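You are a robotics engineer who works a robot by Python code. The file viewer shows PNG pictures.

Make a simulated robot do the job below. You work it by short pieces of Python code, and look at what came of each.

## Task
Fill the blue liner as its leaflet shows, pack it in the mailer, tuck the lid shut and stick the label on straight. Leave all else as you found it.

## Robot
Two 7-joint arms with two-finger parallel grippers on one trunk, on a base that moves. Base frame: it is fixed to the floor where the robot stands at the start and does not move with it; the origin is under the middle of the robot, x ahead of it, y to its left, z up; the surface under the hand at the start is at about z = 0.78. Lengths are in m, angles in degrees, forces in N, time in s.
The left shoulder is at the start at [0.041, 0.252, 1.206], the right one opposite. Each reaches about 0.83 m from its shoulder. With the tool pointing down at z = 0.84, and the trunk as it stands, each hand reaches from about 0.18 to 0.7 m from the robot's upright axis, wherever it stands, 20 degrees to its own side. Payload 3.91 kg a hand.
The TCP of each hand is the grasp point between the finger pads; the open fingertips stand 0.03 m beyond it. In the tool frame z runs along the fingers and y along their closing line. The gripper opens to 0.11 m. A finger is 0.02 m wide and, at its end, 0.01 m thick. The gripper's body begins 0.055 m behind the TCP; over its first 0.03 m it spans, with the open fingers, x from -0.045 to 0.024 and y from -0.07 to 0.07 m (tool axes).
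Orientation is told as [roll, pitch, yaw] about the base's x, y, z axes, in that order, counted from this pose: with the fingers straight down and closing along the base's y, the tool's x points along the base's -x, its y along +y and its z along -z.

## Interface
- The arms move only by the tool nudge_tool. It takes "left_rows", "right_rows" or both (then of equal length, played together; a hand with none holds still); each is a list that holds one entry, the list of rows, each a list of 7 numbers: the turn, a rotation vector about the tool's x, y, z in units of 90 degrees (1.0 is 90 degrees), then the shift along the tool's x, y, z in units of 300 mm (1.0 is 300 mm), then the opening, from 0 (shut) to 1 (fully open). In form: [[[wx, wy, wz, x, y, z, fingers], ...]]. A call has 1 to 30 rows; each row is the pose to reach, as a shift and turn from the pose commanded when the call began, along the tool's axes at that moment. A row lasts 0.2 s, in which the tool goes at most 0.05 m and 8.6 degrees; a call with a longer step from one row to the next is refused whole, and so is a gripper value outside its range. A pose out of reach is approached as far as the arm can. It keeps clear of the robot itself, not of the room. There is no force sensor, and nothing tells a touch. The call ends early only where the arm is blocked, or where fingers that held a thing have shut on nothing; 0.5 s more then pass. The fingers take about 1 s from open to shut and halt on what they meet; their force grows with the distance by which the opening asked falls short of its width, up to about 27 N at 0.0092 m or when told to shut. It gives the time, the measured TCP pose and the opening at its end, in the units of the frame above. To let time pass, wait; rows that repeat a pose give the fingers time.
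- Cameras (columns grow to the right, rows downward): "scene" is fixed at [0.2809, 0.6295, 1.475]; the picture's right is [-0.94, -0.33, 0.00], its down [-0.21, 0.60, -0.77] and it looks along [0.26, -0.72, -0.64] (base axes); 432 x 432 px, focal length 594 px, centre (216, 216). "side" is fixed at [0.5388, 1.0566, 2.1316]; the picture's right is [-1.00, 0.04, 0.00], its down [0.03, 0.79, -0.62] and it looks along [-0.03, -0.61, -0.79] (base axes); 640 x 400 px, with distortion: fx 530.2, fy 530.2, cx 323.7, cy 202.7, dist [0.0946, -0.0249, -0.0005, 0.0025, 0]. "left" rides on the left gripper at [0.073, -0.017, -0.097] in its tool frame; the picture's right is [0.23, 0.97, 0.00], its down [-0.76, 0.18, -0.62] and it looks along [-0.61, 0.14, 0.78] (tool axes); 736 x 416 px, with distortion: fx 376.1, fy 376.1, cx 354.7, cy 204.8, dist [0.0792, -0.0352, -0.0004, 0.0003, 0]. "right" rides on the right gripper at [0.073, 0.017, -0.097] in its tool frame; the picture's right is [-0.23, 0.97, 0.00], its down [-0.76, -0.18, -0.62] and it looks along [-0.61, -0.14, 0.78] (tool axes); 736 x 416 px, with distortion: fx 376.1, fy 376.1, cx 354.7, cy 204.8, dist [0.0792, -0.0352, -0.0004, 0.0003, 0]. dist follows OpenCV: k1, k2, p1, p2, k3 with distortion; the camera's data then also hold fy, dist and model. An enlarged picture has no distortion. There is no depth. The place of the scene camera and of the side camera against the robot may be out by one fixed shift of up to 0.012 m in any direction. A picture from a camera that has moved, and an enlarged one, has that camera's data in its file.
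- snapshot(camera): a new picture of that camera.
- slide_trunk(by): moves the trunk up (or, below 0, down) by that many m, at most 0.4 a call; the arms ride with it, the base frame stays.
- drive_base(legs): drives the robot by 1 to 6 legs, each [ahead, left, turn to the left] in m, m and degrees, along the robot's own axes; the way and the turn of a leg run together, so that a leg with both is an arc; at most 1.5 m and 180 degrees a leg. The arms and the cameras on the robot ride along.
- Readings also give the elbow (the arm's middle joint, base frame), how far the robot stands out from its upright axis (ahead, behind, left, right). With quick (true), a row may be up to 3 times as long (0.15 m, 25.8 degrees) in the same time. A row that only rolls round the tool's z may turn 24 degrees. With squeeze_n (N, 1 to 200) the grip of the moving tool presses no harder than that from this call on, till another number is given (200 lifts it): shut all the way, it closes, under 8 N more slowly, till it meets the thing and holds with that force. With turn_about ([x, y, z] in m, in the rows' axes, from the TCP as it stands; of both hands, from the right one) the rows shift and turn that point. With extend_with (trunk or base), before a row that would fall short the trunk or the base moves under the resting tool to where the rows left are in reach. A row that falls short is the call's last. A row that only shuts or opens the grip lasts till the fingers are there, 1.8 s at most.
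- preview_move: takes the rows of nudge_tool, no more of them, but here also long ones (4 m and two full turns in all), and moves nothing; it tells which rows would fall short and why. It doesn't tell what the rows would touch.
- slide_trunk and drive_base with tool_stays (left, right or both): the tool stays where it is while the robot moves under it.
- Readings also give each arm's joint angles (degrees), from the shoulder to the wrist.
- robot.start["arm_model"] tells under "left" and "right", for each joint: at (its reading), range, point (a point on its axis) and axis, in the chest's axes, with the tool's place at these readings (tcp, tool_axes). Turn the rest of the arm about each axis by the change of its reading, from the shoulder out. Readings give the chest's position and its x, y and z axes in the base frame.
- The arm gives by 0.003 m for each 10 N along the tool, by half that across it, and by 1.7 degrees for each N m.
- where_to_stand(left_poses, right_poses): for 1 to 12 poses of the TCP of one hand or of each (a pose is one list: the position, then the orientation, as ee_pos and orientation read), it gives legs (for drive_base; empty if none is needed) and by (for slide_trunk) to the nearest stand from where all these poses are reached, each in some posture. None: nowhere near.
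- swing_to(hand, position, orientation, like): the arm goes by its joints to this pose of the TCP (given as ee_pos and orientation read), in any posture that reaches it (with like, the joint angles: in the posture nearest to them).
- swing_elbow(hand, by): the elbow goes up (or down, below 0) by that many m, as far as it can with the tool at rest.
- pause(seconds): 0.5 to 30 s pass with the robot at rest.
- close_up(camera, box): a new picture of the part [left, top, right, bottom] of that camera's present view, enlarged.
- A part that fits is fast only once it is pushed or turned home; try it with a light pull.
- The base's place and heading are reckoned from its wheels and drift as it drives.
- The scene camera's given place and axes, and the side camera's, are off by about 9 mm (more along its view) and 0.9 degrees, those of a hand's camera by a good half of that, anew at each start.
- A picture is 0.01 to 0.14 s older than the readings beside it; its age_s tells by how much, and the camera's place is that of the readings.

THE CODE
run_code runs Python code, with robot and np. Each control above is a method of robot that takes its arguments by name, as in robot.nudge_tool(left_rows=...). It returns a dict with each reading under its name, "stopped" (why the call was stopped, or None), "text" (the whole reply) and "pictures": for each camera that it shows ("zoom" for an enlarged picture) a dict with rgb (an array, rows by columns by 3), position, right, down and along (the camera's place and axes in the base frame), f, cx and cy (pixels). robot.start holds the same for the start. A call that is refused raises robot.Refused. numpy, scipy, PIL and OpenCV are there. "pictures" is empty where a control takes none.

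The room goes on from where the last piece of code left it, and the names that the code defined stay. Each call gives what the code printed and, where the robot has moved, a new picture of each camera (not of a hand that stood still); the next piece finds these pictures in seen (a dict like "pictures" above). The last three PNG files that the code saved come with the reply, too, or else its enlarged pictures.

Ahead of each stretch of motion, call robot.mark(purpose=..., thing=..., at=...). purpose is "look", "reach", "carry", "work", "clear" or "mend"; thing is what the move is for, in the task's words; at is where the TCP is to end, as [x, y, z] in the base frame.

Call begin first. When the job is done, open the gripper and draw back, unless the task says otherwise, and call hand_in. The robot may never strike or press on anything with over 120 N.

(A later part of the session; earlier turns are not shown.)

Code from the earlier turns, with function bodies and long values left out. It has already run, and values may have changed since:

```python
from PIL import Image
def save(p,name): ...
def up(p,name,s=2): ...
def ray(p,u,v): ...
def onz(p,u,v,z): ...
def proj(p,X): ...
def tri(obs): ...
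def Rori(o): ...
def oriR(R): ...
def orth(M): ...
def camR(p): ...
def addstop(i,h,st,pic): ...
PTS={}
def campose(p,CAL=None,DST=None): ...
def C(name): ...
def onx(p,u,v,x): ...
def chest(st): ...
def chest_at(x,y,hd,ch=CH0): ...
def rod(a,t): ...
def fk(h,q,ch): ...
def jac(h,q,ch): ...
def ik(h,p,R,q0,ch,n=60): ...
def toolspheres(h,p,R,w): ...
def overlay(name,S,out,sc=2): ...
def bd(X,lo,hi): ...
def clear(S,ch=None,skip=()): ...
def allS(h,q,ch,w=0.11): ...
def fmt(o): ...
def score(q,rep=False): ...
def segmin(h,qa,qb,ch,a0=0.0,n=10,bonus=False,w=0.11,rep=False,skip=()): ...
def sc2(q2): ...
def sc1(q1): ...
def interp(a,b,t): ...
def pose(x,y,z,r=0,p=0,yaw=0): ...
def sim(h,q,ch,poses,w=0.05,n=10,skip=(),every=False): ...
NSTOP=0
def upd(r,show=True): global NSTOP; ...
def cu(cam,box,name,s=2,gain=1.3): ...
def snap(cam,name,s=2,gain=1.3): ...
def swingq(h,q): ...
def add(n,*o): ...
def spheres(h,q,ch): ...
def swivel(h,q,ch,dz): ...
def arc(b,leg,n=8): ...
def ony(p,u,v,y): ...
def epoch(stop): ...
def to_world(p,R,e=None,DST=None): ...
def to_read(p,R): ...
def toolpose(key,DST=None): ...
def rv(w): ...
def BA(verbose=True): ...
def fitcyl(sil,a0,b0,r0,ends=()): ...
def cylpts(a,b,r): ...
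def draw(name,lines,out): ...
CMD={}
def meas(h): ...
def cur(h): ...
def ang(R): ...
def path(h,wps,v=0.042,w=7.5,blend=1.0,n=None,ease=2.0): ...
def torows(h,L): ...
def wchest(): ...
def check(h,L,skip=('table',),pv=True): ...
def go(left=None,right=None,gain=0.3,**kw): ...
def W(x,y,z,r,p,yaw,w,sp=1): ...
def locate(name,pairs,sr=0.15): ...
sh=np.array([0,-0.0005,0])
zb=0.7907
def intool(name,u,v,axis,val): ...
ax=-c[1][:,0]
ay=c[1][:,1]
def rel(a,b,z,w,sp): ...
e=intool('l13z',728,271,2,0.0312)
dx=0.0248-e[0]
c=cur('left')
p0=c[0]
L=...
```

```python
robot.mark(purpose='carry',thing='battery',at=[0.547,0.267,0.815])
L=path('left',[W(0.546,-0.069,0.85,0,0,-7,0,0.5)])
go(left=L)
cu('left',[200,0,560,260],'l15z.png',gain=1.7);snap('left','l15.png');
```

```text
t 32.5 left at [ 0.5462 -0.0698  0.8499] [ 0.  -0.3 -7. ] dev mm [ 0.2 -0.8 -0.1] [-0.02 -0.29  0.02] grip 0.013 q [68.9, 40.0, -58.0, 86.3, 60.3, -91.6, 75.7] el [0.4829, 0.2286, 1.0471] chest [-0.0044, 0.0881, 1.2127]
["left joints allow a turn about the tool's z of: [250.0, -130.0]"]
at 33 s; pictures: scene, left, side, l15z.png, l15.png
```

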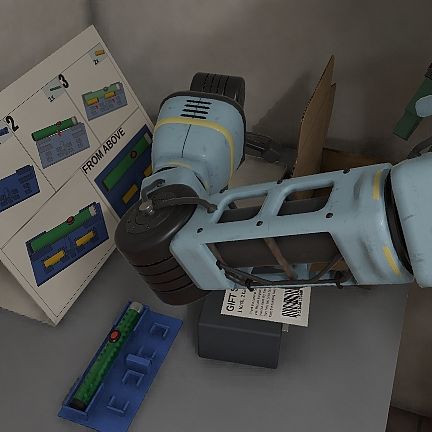

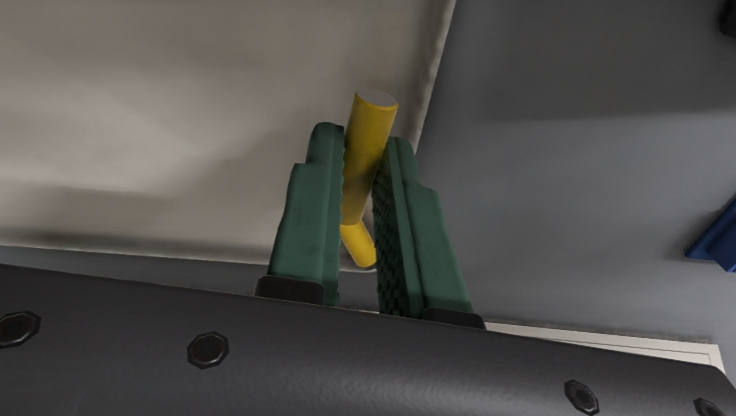

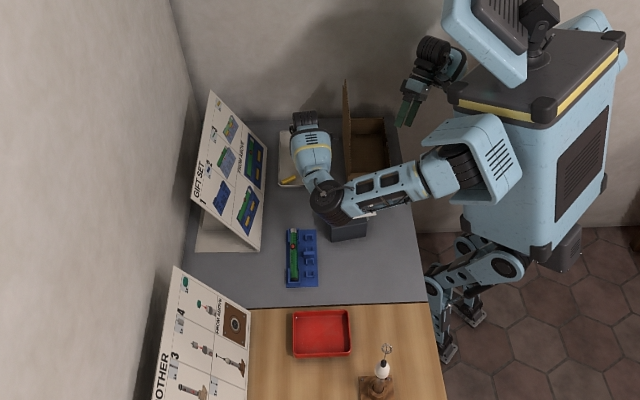

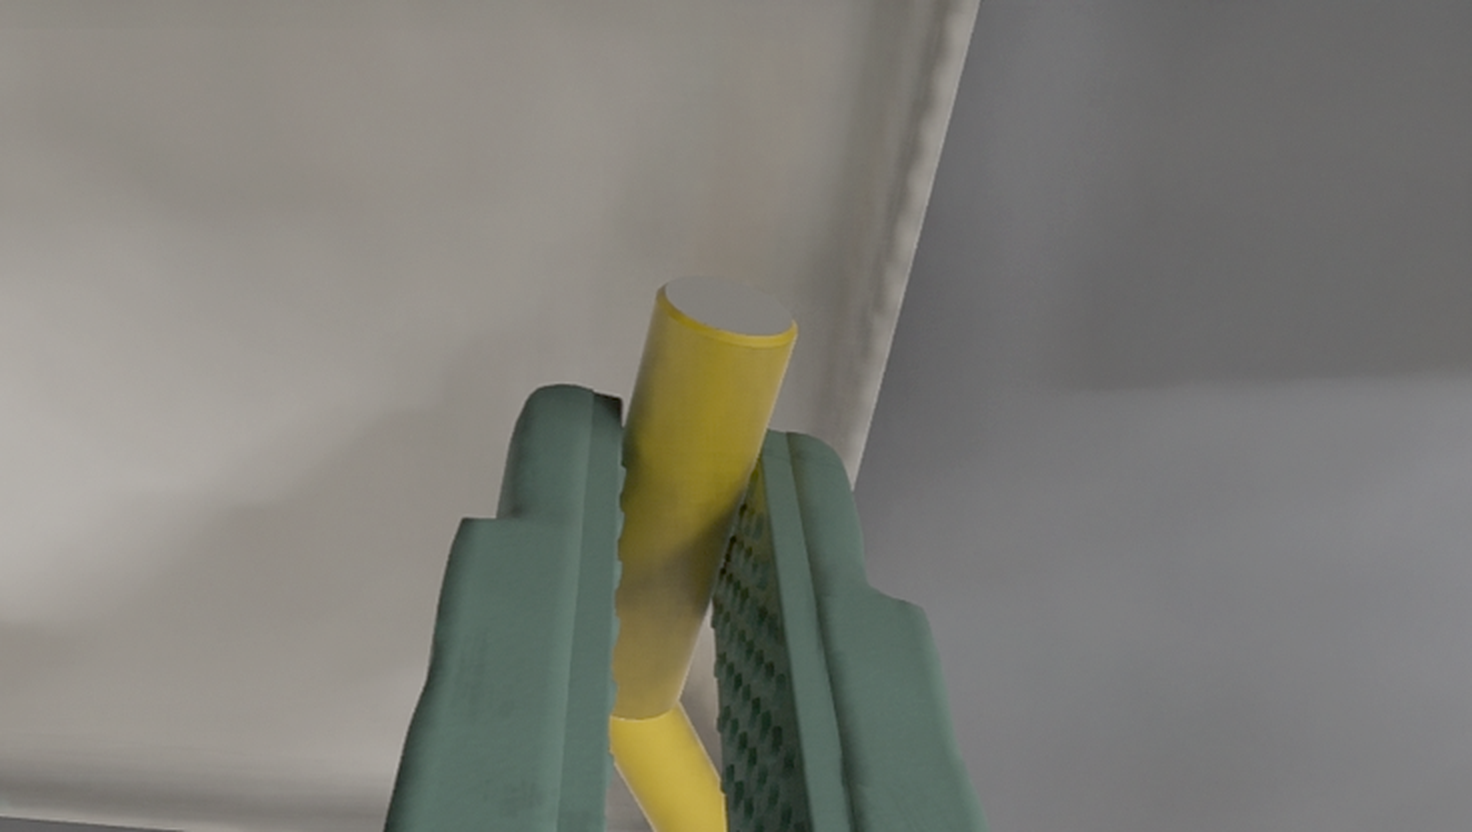

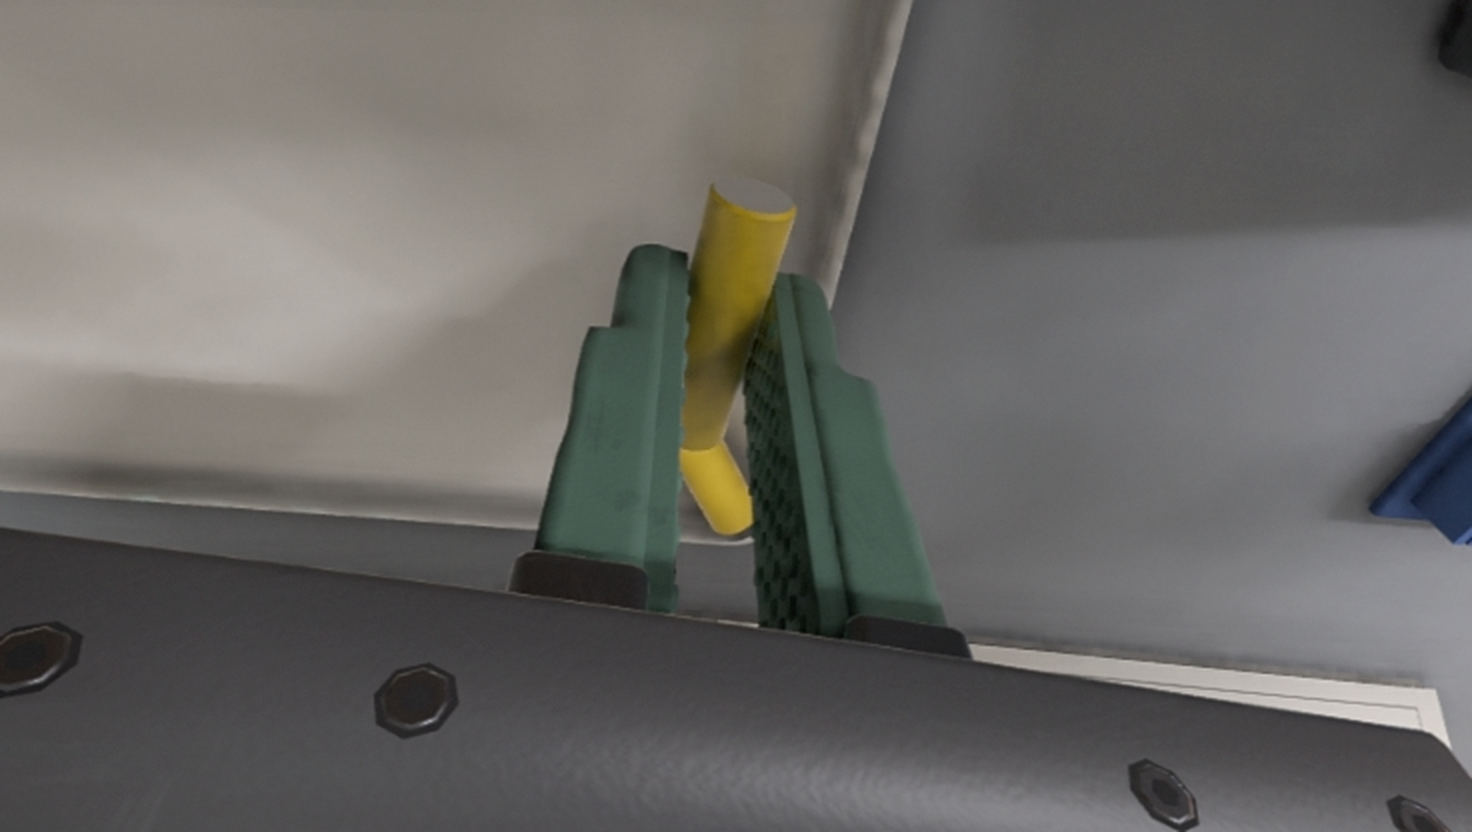

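```python
print(intool('l15z',729,306,2,0.0242))
L=path('left',[W(0.563,0.09,0.872,0,0,-47,0),W(0.549,0.255,0.866,0,0,-88,0),W(0.547,0.2668,0.852,0,0,-90,0),W(0.547,0.2668,0.835,0,0,-90,0,0.5)])
check('left',L,pv=False)
go(left=L)
snap('left','l16.png');cu('left',[200,0,560,260],'l16z.png');cu('side',[248,222,355,292],'s16.png');cu('side',[260,125,367,195],'s16t.png');cu('scene',[150,140,295,285],'c16t.png');
for n in('l16','l16z','s16t'): Image.open(n+'.png').save(n+'.png')
```

```text
[ 0.0242 -0.0001  0.0242]
left 15 rows; pred q [ 46.  95. -66. 113.  78. -53. -22.] el [0.431 0.48  1.216] e 0.000 lid 0.021 wings 0.021 disp 0.034
t 35.9 left at [0.5474 0.2655 0.8353] [ -0.1   0.1 -90.1] dev mm [ 0.3 -1.3  0.3] [ 0.08  0.08 -0.1 ] grip 0.013 q [45.5, 95.4, -65.5, 113.3, 77.9, -53.0, -21.6] el [0.436, 0.4756, 1.2187] chest [-0.0043, 0.0881, 1.2125]
["left joints allow a turn about the tool's z of: [150.0, -190.0]"]
at 36 s; pictures: scene, left, side, l16.png, l16z.png, s16t.png
```

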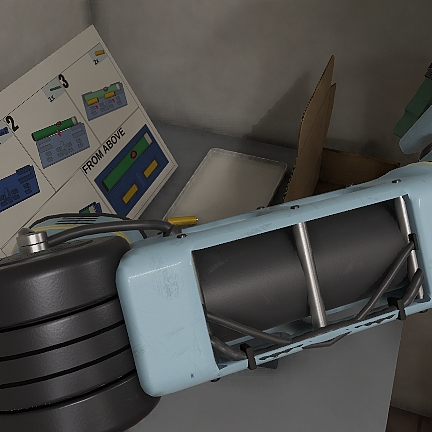

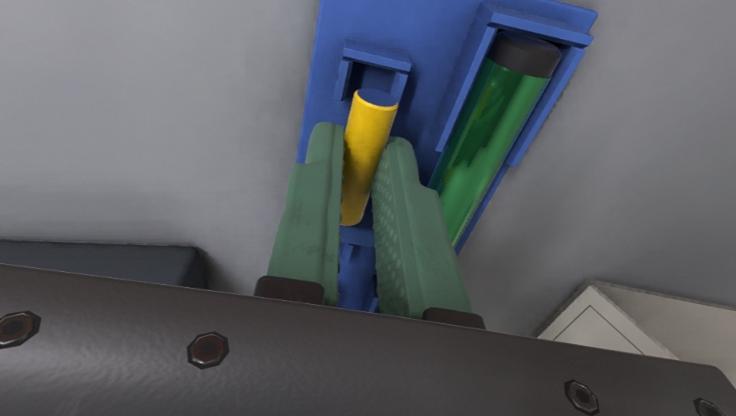

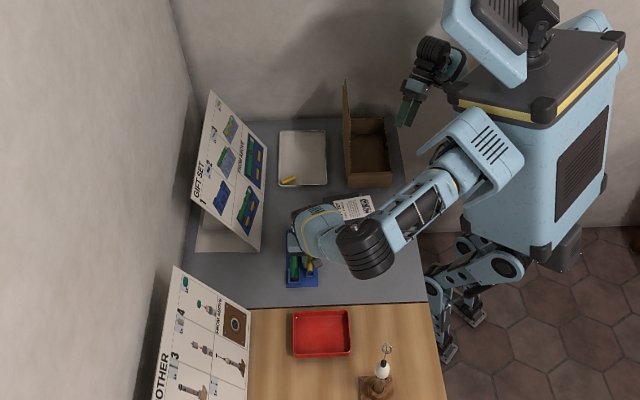

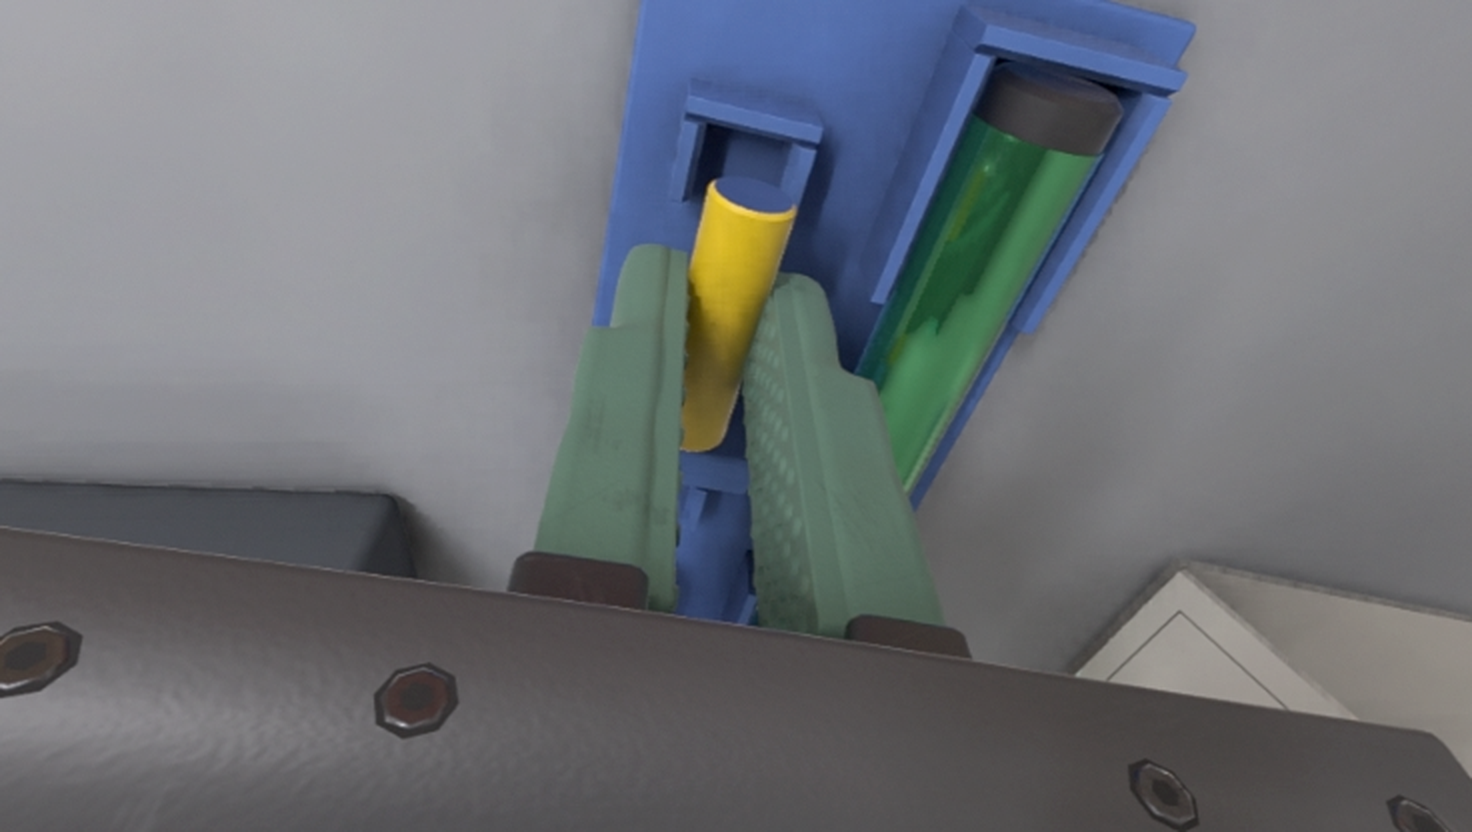

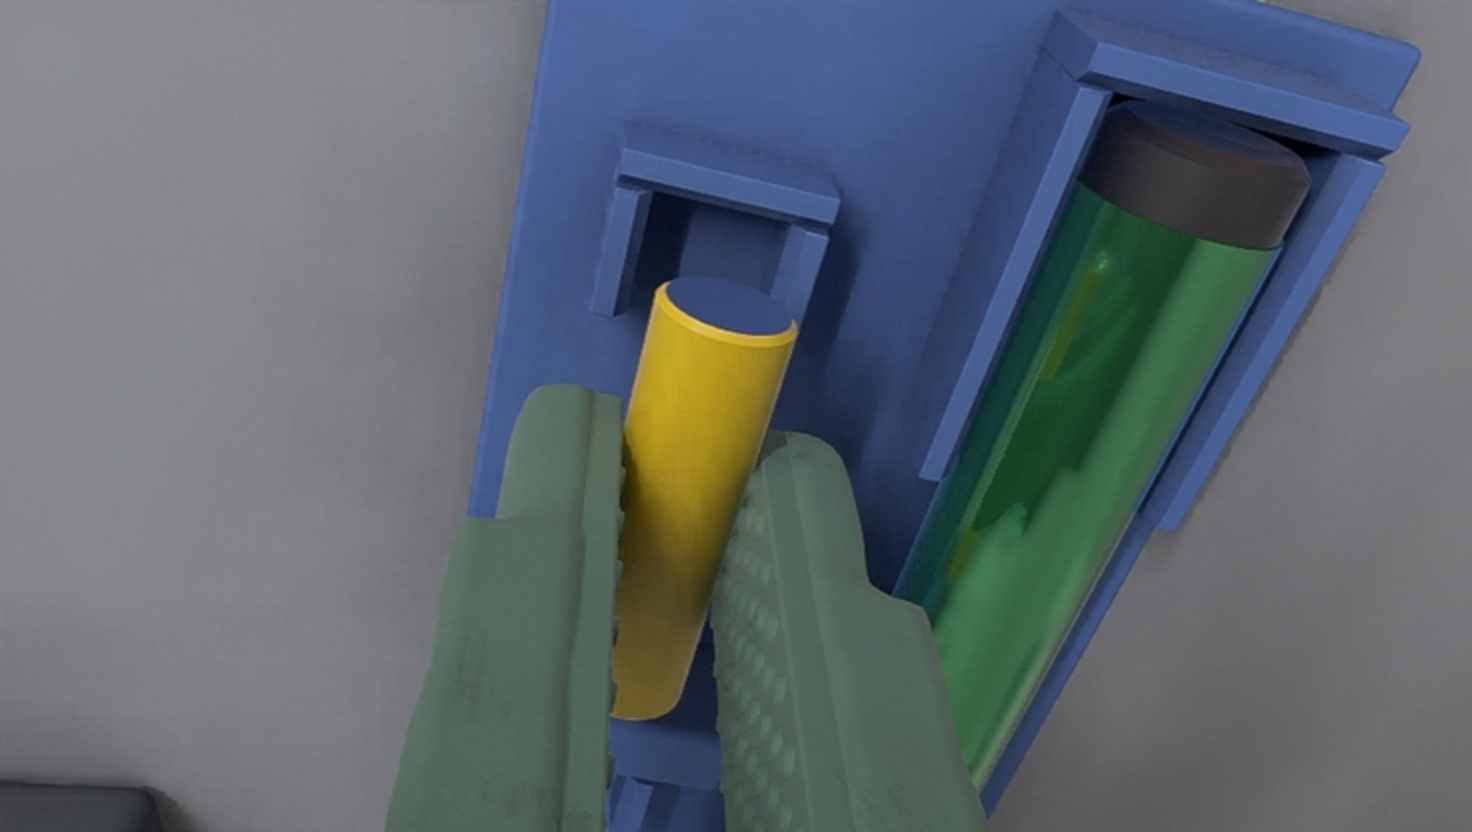

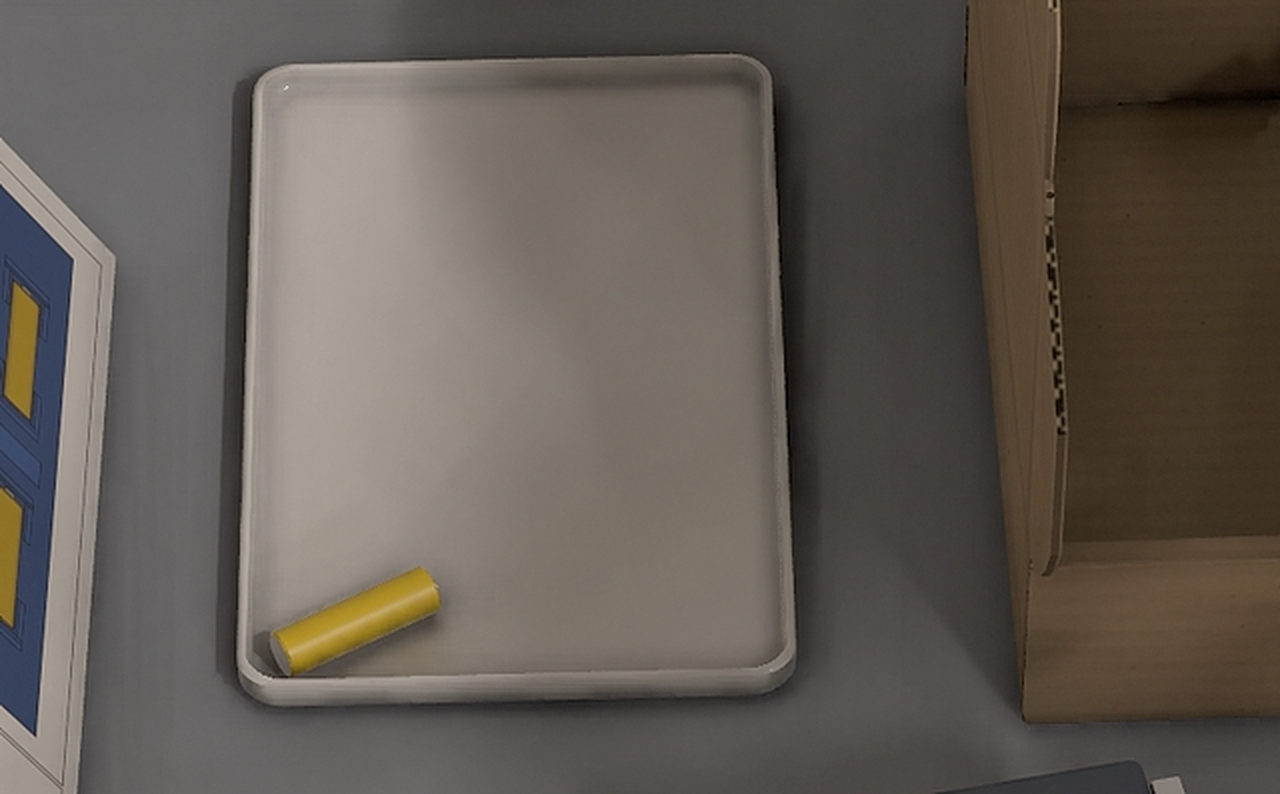

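```python
t16,R16=locate('l16',[('leaf_c',1180,611),(PTS['lin_FL']+sh,1196,26),(PTS['tpL_far']+sh,1188,73),(PTS['tpL_near']+sh,988,23),(PTS['p2L_far']+sh,823,127),(PTS['p2L_near']+sh,687,95)])
for uv in[(622,148),(840,197),(835,223),(619,174),(593,311),(615,316),(653,193),(791,224)]: print(uv,intool('l16z',*uv,2,t16[2]-0.7942),onz(C('l16z'),*uv,0.7942))
print('other end',[onz(C('l7'),u,v,0.7942) for u,v in[(372,296),(516,323),(366,194),(526,229)]])
```

```text
res px [-0.5 -1.3  0.5 -1.9  2.   1.  -2.6  1.1  0.7  0.2 -0.1  0.3] shift [ 0.2 -1.2  0.7] [0.14 0.07 0.11]
tool [0.5477 0.2655 0.8359] [ -0.14   0.29 -89.97]
(622, 148) [ 0.0311 -0.0124  0.0417] [0.5352 0.2968 0.7942]
(840, 197) [0.0314 0.0108 0.0417] [0.5584 0.2972 0.7942]
(835, 223) [0.0287 0.0111 0.0417] [0.5588 0.2945 0.7942]
(619, 174) [ 0.0285 -0.0122  0.0417] [0.5354 0.2942 0.7942]
(593, 311) [ 0.0134 -0.0119  0.0417] [0.5357 0.2791 0.7942]
(615, 316) [ 0.0134 -0.0094  0.0417] [0.5382 0.2791 0.7942]
(653, 193) [ 0.0274 -0.0083  0.0417] [0.5393 0.2931 0.7942]
(791, 224) [0.0276 0.0066 0.0417] [0.5543 0.2933 0.7942]
other end [array([0.5359, 0.2375, 0.7942]), array([0.5593, 0.2378, 0.7942]), array([0.5359, 0.2556, 0.7942]), array([0.5596, 0.2556, 0.7942])]
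at 36 s; pictures: none, as the robot has not moved
```

```python
CMD['left']=to_read(t16,R16)
L=path('left',[W(0.5471,0.2673,0.829,0,0,-90,0,0.2),W(0.5471,0.2673,0.8140,0,0,-90,0,0.2)],ease=1.5)
go(left=L,gain=0)
cu('left',[200,0,560,260],'l17z.png');cu('side',[248,222,355,292],'s17.png');
```

```text
t 37.1 left at [0.548  0.2684 0.815 ] [  0.3  -0.2 -90.1] dev mm [0.9 1.1 1. ] [-0.22 -0.25 -0.08] grip 0.013 q [44.0, 93.4, -66.7, 111.0, 76.1, -50.4, -21.4] el [0.4409, 0.4743, 1.2037] chest [-0.0048, 0.088, 1.2126]
["left joints allow a turn about the tool's z of: [150.0, -190.0]"]
at 37 s; pictures: scene, left, side, l17z.png, s17.png
```

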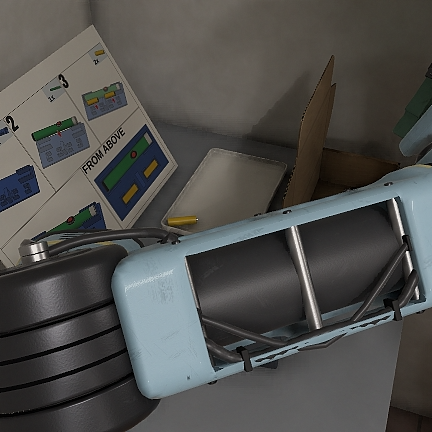

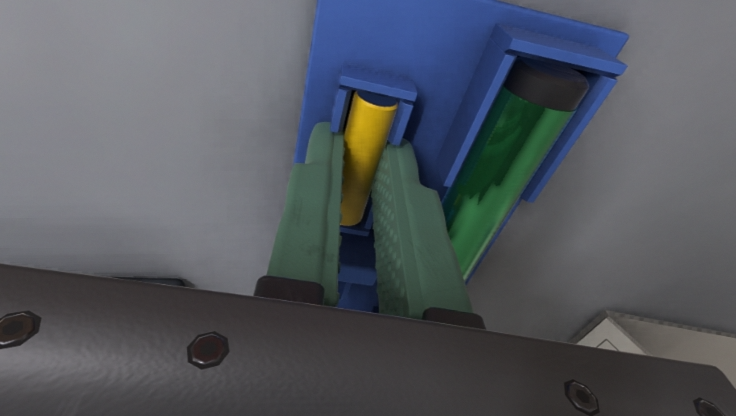

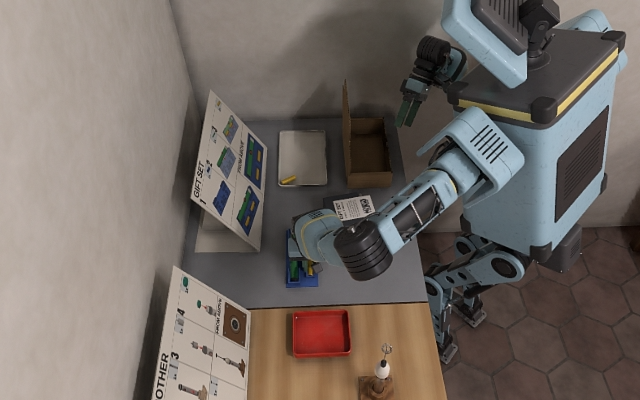

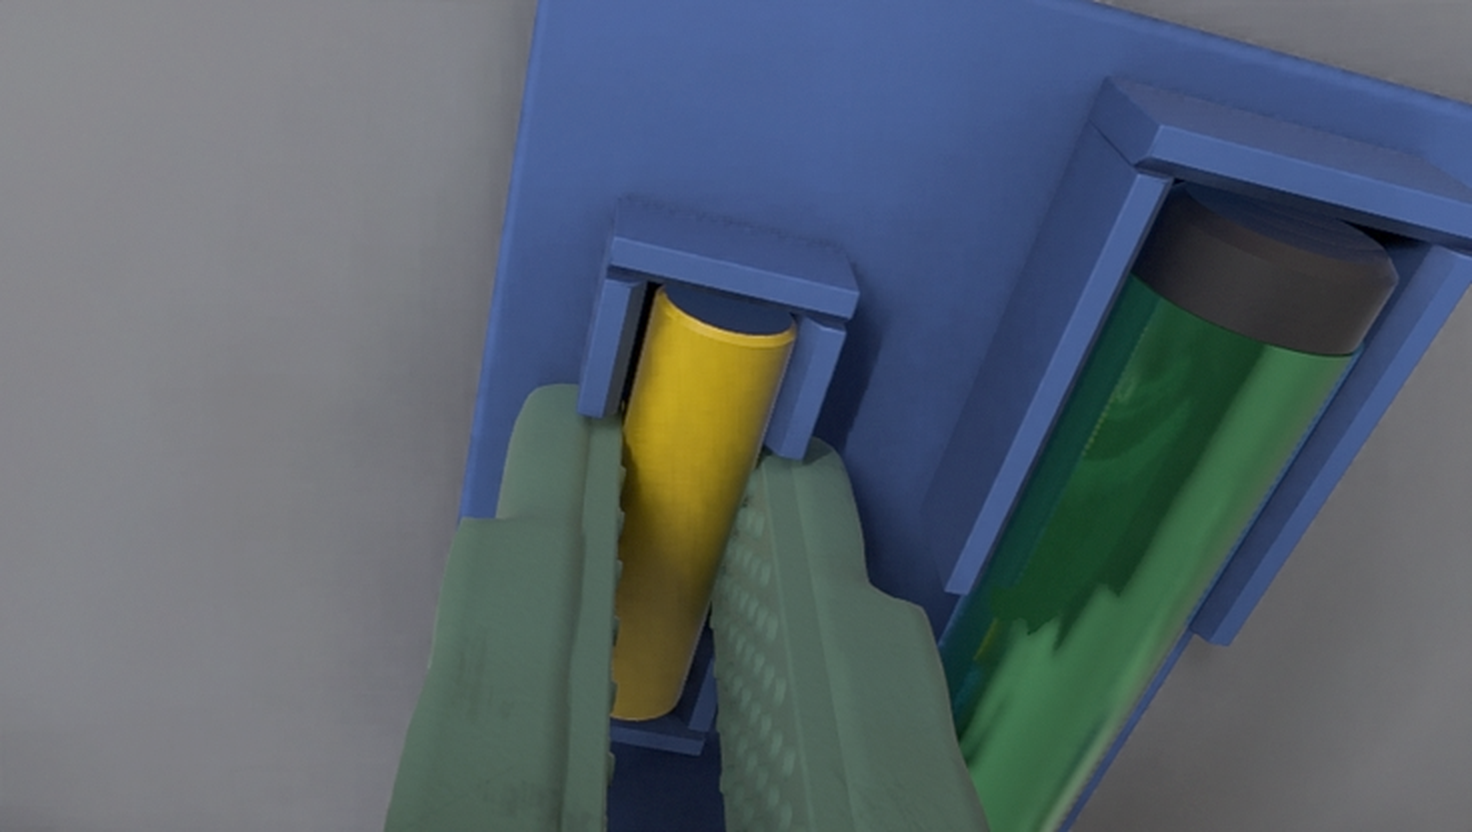

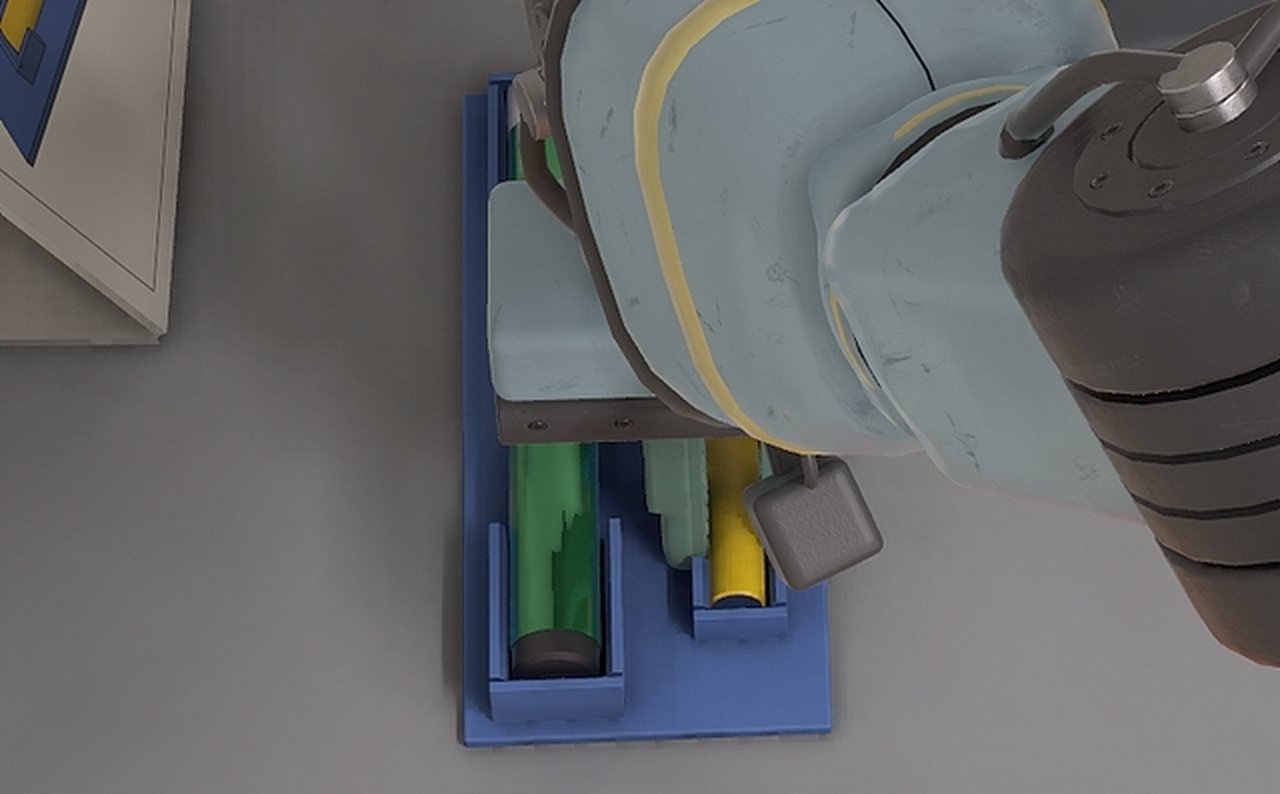

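```python
Af=onz(C('s16t'),282,654,zb);An=onz(C('s16t'),438,586,zb);Ac=(Af+An)/2;ya=np.degrees(np.arctan2(*(Af-An)[[1,0]]));print(Af,An,Ac,ya)
print('rim',onz(C('s16t'),350,675,0.792),onz(C('s16t'),450,673,0.792))
robot.mark(purpose='clear',thing='battery',at=[0.547,0.267,0.86])
c=cur('left')
go(left=[c+(0.022,)],gain=0)
robot.mark(purpose='reach',thing='battery',at=[float(Ac[0]),float(Ac[1]),0.815])
L=path('left',[W(0.5471,0.2673,0.842,0,0,-90,0.022,0.5),W(0.549,0.262,0.87,0,0,-88,0.022),W(0.585,0.1,0.885,0,0,-33,0.022),W(Ac[0],Ac[1]+0.005,0.865,0,0,ya-1,0.022),W(Ac[0],Ac[1],0.842,0,0,ya,0.022,0.6)])
check('left',L,pv=False)
go(left=L)
snap('left','l18.png');cu('left',[200,0,560,260],'l18z.png',gain=1.6);cu('scene',[50,290,192,432],'c18.png');
```

```text
[ 0.6302 -0.0543  0.7907] [ 0.5854 -0.0778  0.7907] [ 0.6078 -0.066   0.7907] 27.70224327699906
rim [ 0.6107 -0.0446  0.792 ] [ 0.5822 -0.0441  0.792 ]
t 37.6 left at [0.548  0.2681 0.8145] [  0.2  -0.1 -90.1] dev mm [0.9 0.8 0.5] [-0.13 -0.24 -0.08] grip 0.022 q [44.0, 93.3, -66.7, 111.0, 76.0, -50.5, -21.3] el [0.4415, 0.4717, 1.2011] chest [-0.0046, 0.0879, 1.2125]
["left joints allow a turn about the tool's z of: [150.0, -190.0]"]
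left 21 rows; pred q [ 70.  37. -53.  72.  58. -90.  98.] el [0.479 0.214 1.047] e 0.000 disp 0.034
t 42.3 left at [ 0.608  -0.0647  0.8432] [-0.5  0.2 27.7] dev mm [0.2 1.3 1.2] [-0.52 -0.08  0.04] grip 0.0221 q [71.2, 38.3, -55.6, 72.7, 60.3, -88.9, 98.8] el [0.4835, 0.213, 1.051] chest [-0.0042, 0.0881, 1.2122]
["left joints allow a turn about the tool's z of: [270.0, -130.0]"]
at 42 s; pictures: scene, left, side, l18.png, l18z.png, c18.png
```

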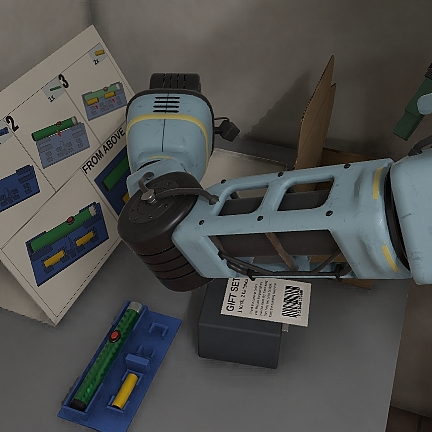

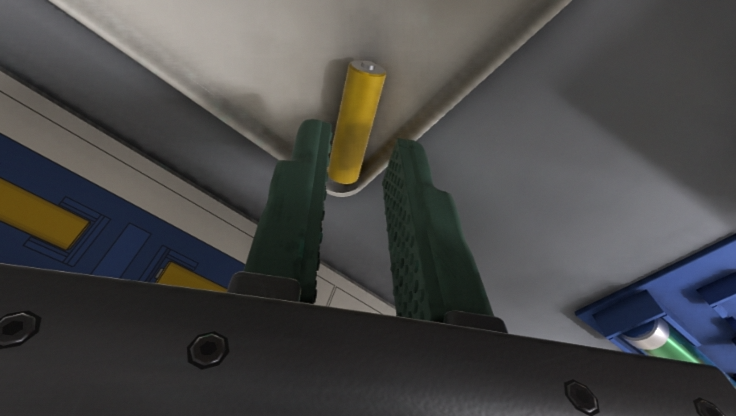

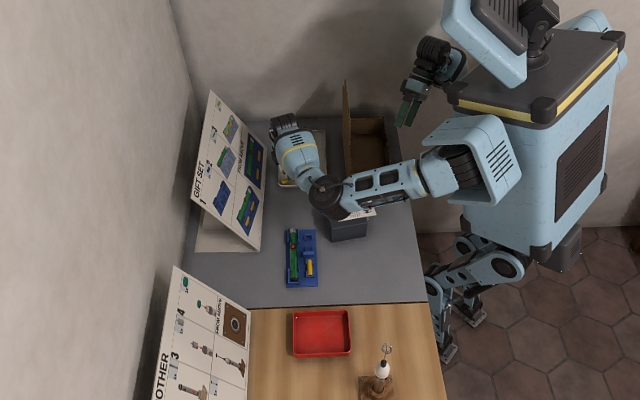

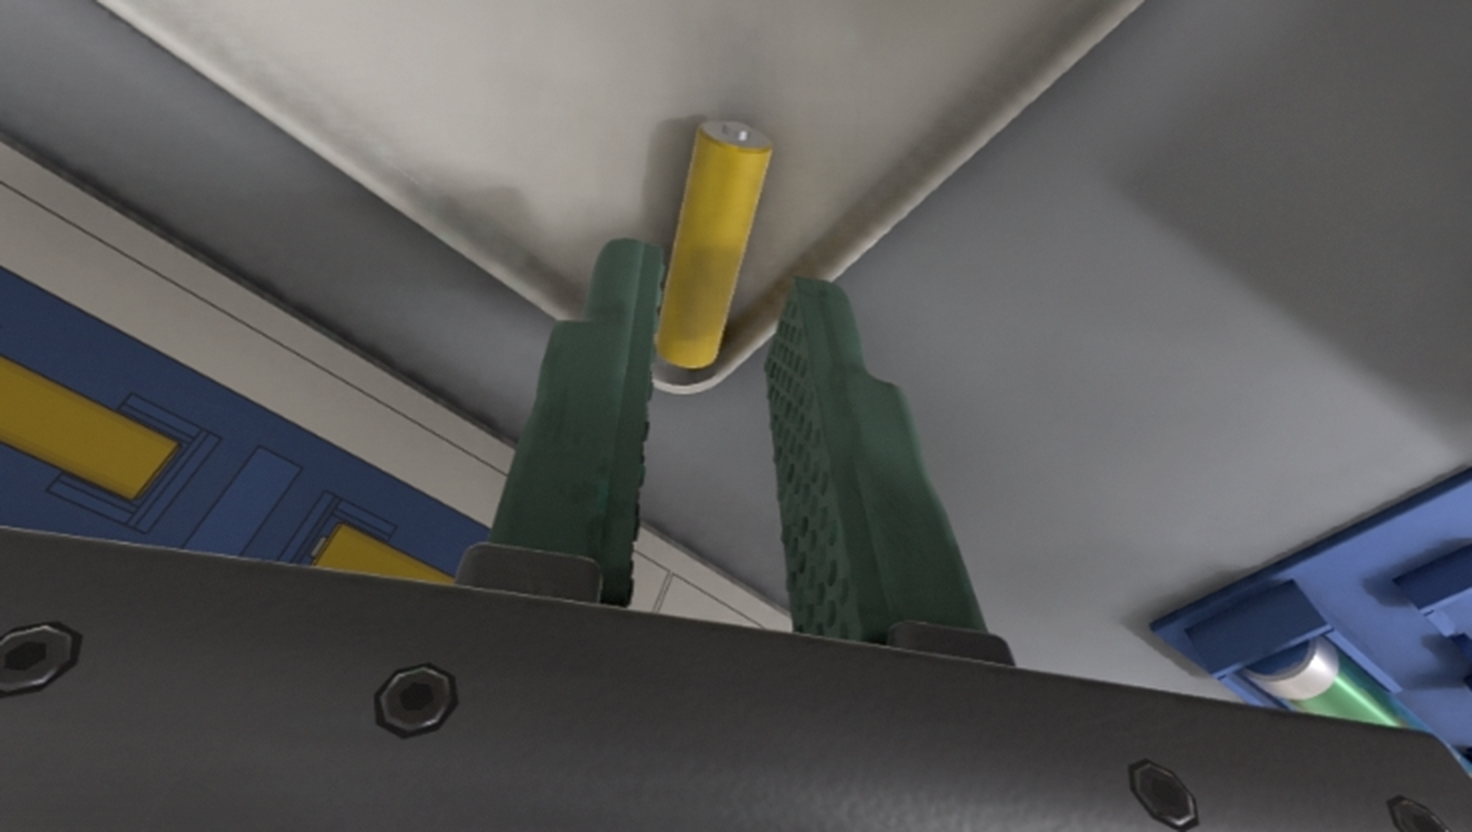

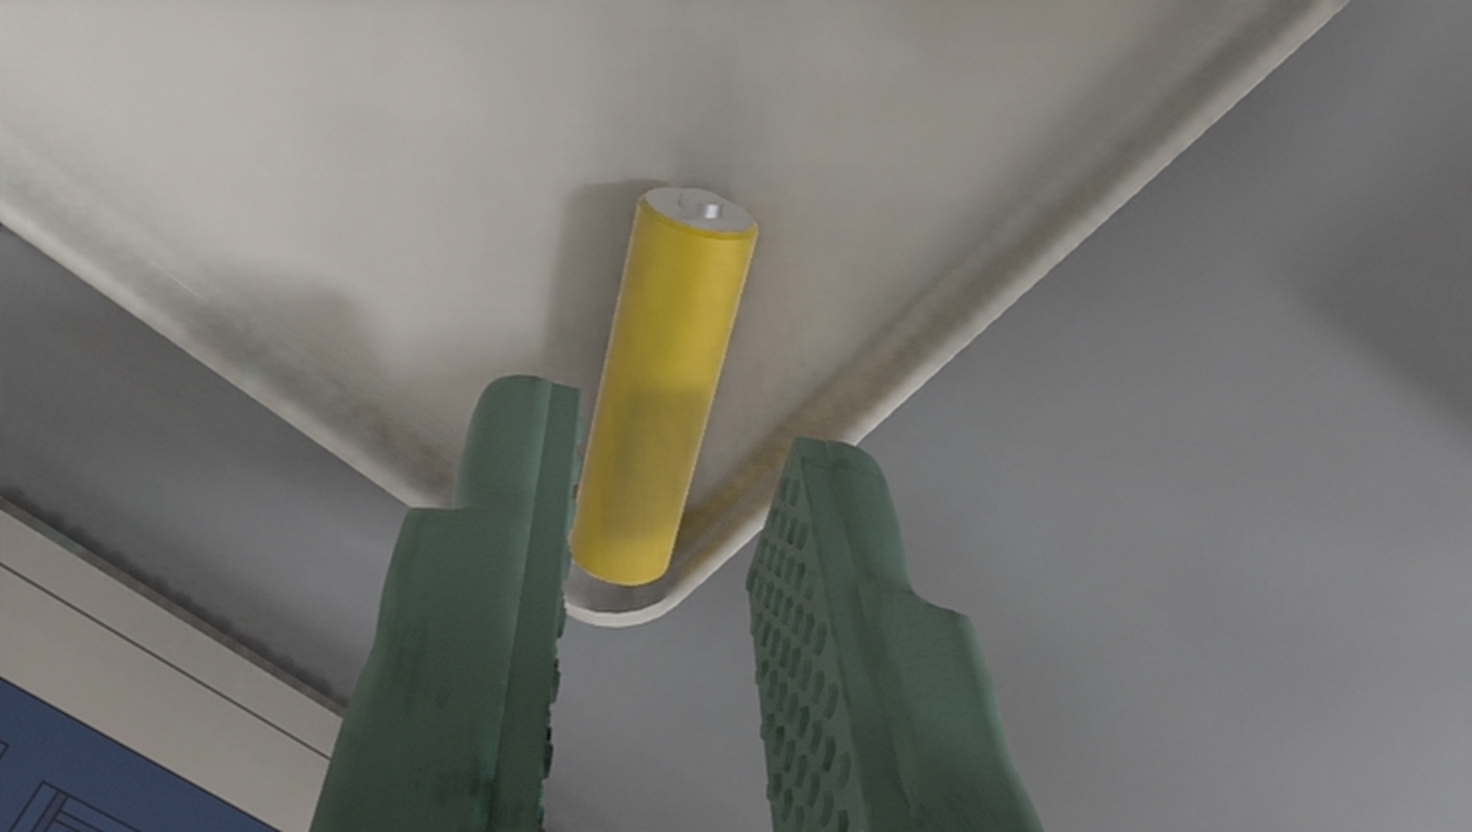

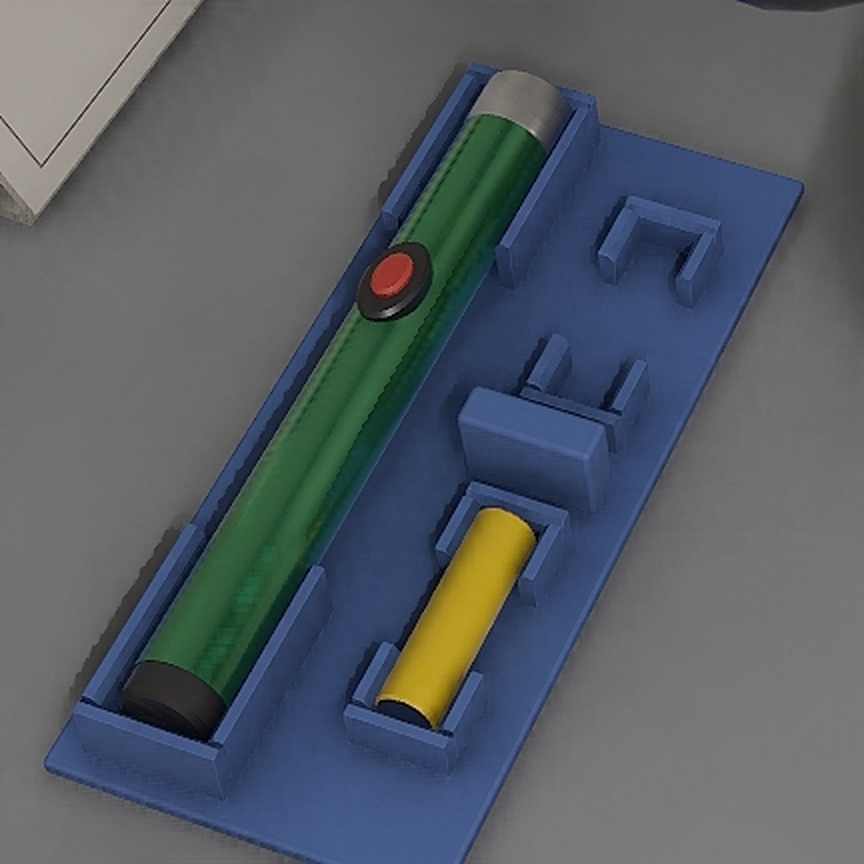

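```python
t18,R18=toolpose((NSTOP,'left'));print(t18,oriR(R18),cur('left')[0])
c=C('l18z')
n_=onz(c,700,200,zb);f_=onz(c,620,556,zb);d=(f_-n_)/np.linalg.norm(f_-n_);ctr=n_+d*0.0248;nn=np.array([-d[1],d[0],0]);print(n_,f_,ctr,np.degrees(np.arctan2(d[1],d[0])))
r1=onz(c,1347,0,0.7915);r2=onz(c,860,441,0.7915);print(r1,r2)
u=(r2-r1)/np.linalg.norm(r2-r1);m=np.array([-u[1],u[0],0])
for a in(0,-0.001):
  for g in(0.0008,0.0015):
    corner=ctr+d*(0.01+a)+nn*(0.0071+g+0.01);print(a,g,'to inner rim',(r1-corner)@m-0.0037)
```

```text
[ 0.608  -0.0638  0.8429] [-0.5183  0.1783 27.7678] [ 0.6078 -0.0656  0.8423]
[ 0.5874 -0.0777  0.7907] [ 0.6305 -0.0536  0.7907] [ 0.609  -0.0656  0.7907] 29.223549998138814
[ 0.529  -0.0416  0.7915] [ 0.5963 -0.0421  0.7915]
0 0.0008 to inner rim -0.0007954488321672941
0 0.0015 to inner rim -0.0014037360646482104
-0.001 0.0008 to inner rim -0.0003006047157090978
-0.001 0.0015 to inner rim -0.0009088919481900137
at 42 s; pictures: none, as the robot has not moved
```

```python
CMD['left']=to_read(t18+np.array([0,-0.0004,-0.0002]),Rori([-0.3,0.1,27.75]))
def A_(a,b,z,w,sp): 
    p=ctr+d*a+nn*b;return W(p[0],p[1],z,0,0,29,w,sp)
L=path('left',[A_(-0.010,-0.0017,0.832,0.022,0.25),A_(-0.010,-0.0017,0.8158,0.022,0.2),A_(-0.009,-0.0075,0.8155,0.022,0.1),A_(0,-0.007,0.815,0.022,0.15)],blend=0.5,ease=1)
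go(left=L,gain=0)
cu('left',[200,0,560,260],'l19z.png',gain=1.6);
```

```text
t 44.2 left at [ 0.6124 -0.0736  0.8151] [-0.1  0.1 28.9] dev mm [-0.  -1.9  0.1] [-0.15  0.03 -0.06] grip 0.0221 q [70.6, 34.8, -56.0, 65.9, 58.5, -85.8, 97.2] el [0.4778, 0.1986, 1.0445] chest [-0.0042, 0.088, 1.2122]
["left joints allow a turn about the tool's z of: [270.0, -80.0]"]
at 44 s; pictures: scene, left, side, l19z.png
```

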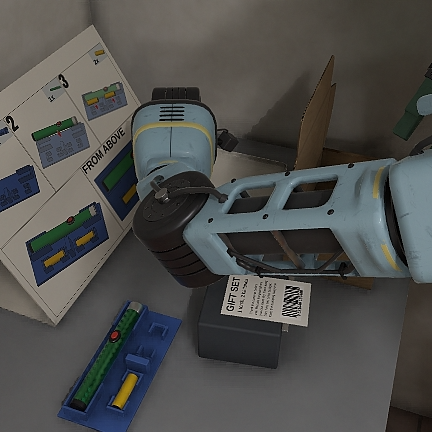

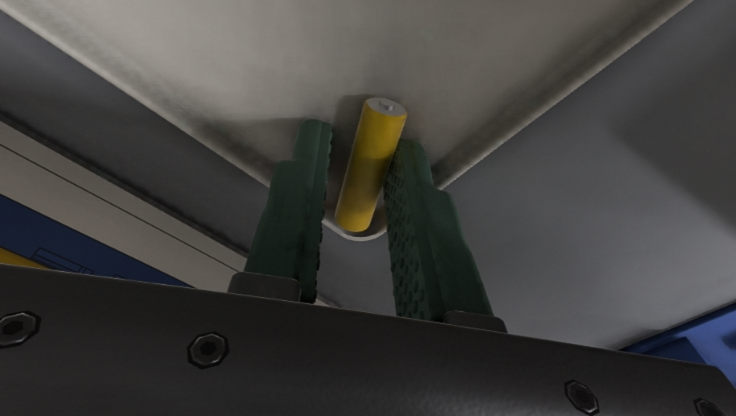

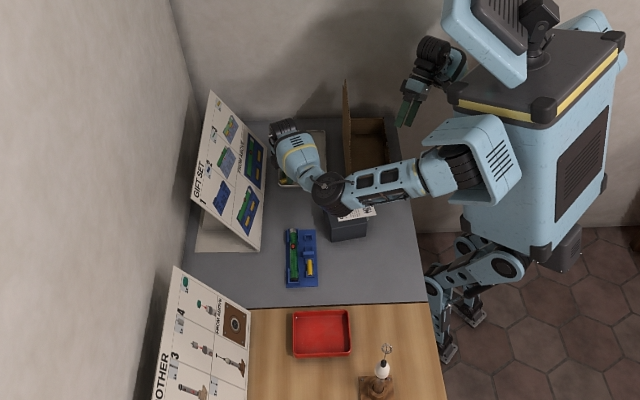

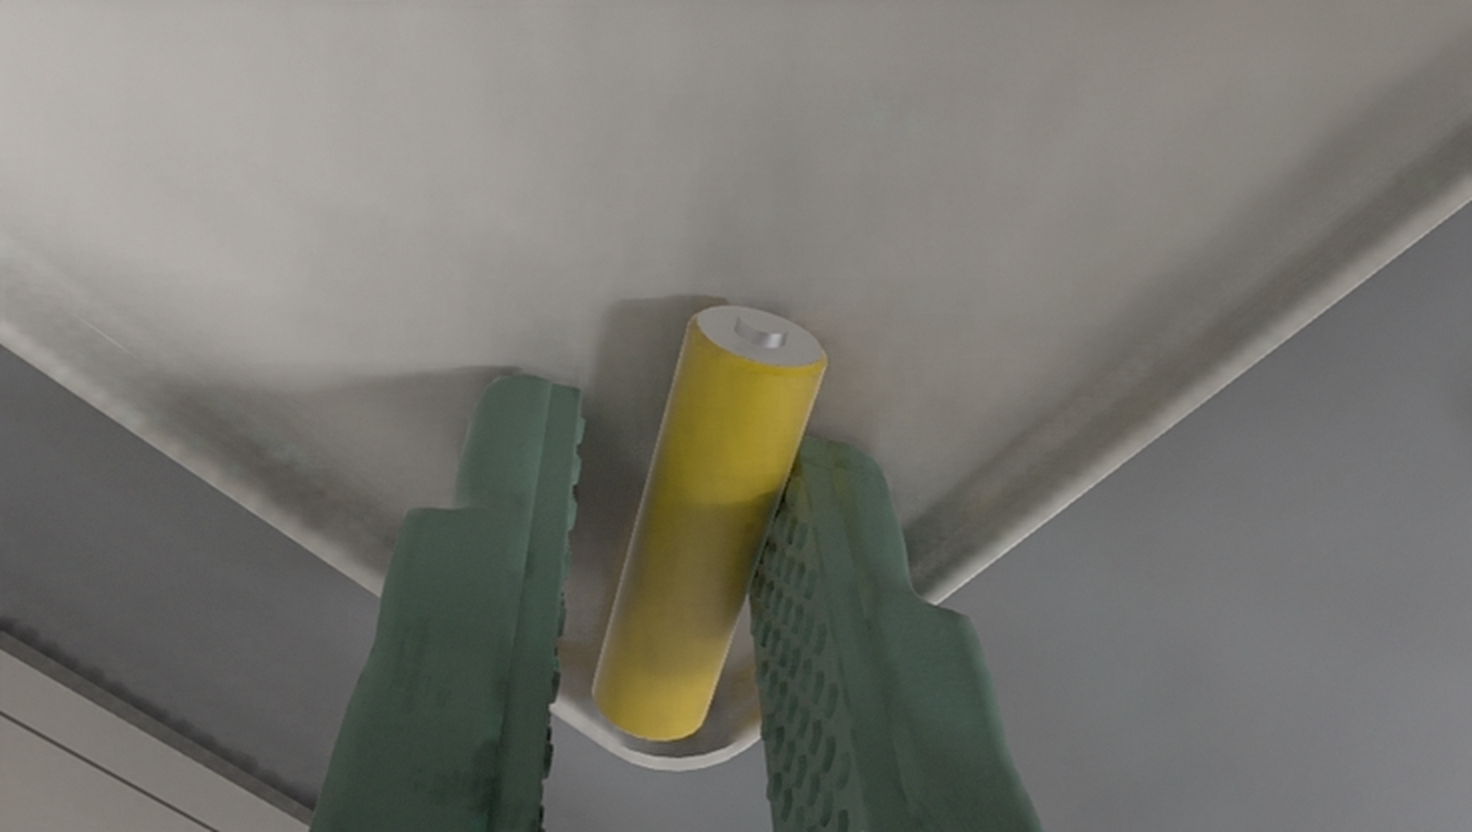

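```python
e=intool('l19z',762,325,2,0.0243);print(e);dx=0.0249-e[0]
c=cur('left');ax=-c[1][:,0];ay=c[1][:,1];p0=c[0]
L=[rel(dx,0.0008,0.815,0.022,1)[:3]]*2+[rel(dx,0.0008,0.815,0,1)[:3]]
go(left=L,gain=0.3)
cu('left',[200,0,560,260],'l20z.png',gain=1.6);
sh2=onz(C('c18'),804,183,0.782)-onz(C('c8'),812,186,0.782);sh3=onz(C('c18'),45,767,0.782)-onz(C('c8'),47,764,0.782);print(sh2,sh3)
pk=[onz(C('c18'),u,v,0.7942) for u,v in[(720,223),(633,197),(616,420),(521,392)]];print(pk,np.mean(pk,0))
L=path('left',[W(0.612,-0.072,0.85,0,0,30,0,0.6),W(0.58,0.06,0.872,0,0,62,0),W(0.55,0.172,0.866,0,0,88,0),W(0.5482,0.1835,0.852,0,0,90.4,0),W(0.5482,0.1835,0.835,0,0,90.4,0,0.5)])
check('left',L)
```

```text
[0.0231 0.0035 0.0243]
t 45.4 left at [ 0.6133 -0.071   0.815 ] [-0.1  0.1 28.9] dev mm [-0.4 -0.9 -0. ] [-0.16  0.03 -0.08] grip 0.0135 q [70.5, 35.1, -55.9, 66.1, 58.6, -85.8, 97.0] el [0.4778, 0.2005, 1.0401] chest [-0.0043, 0.088, 1.2122]
["left joints allow a turn about the tool's z of: [270.0, -80.0]"]
[ 0.0022 -0.0002  0.    ] [0.     0.0007 0.    ]
[array([0.5376, 0.1536, 0.7942]), array([0.5599, 0.1536, 0.7942]), array([0.5372, 0.2117, 0.7942]), array([0.5603, 0.2123, 0.7942])] [0.5488 0.1828 0.7942]
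left 13 rows; pred q [ 33.  81. -41. 112.  71. -70. 166.] el [0.448 0.451 1.141] e 0.000 disp 0.023
every row is in reach
at 45 s; pictures: scene, left, side, l20z.png
```

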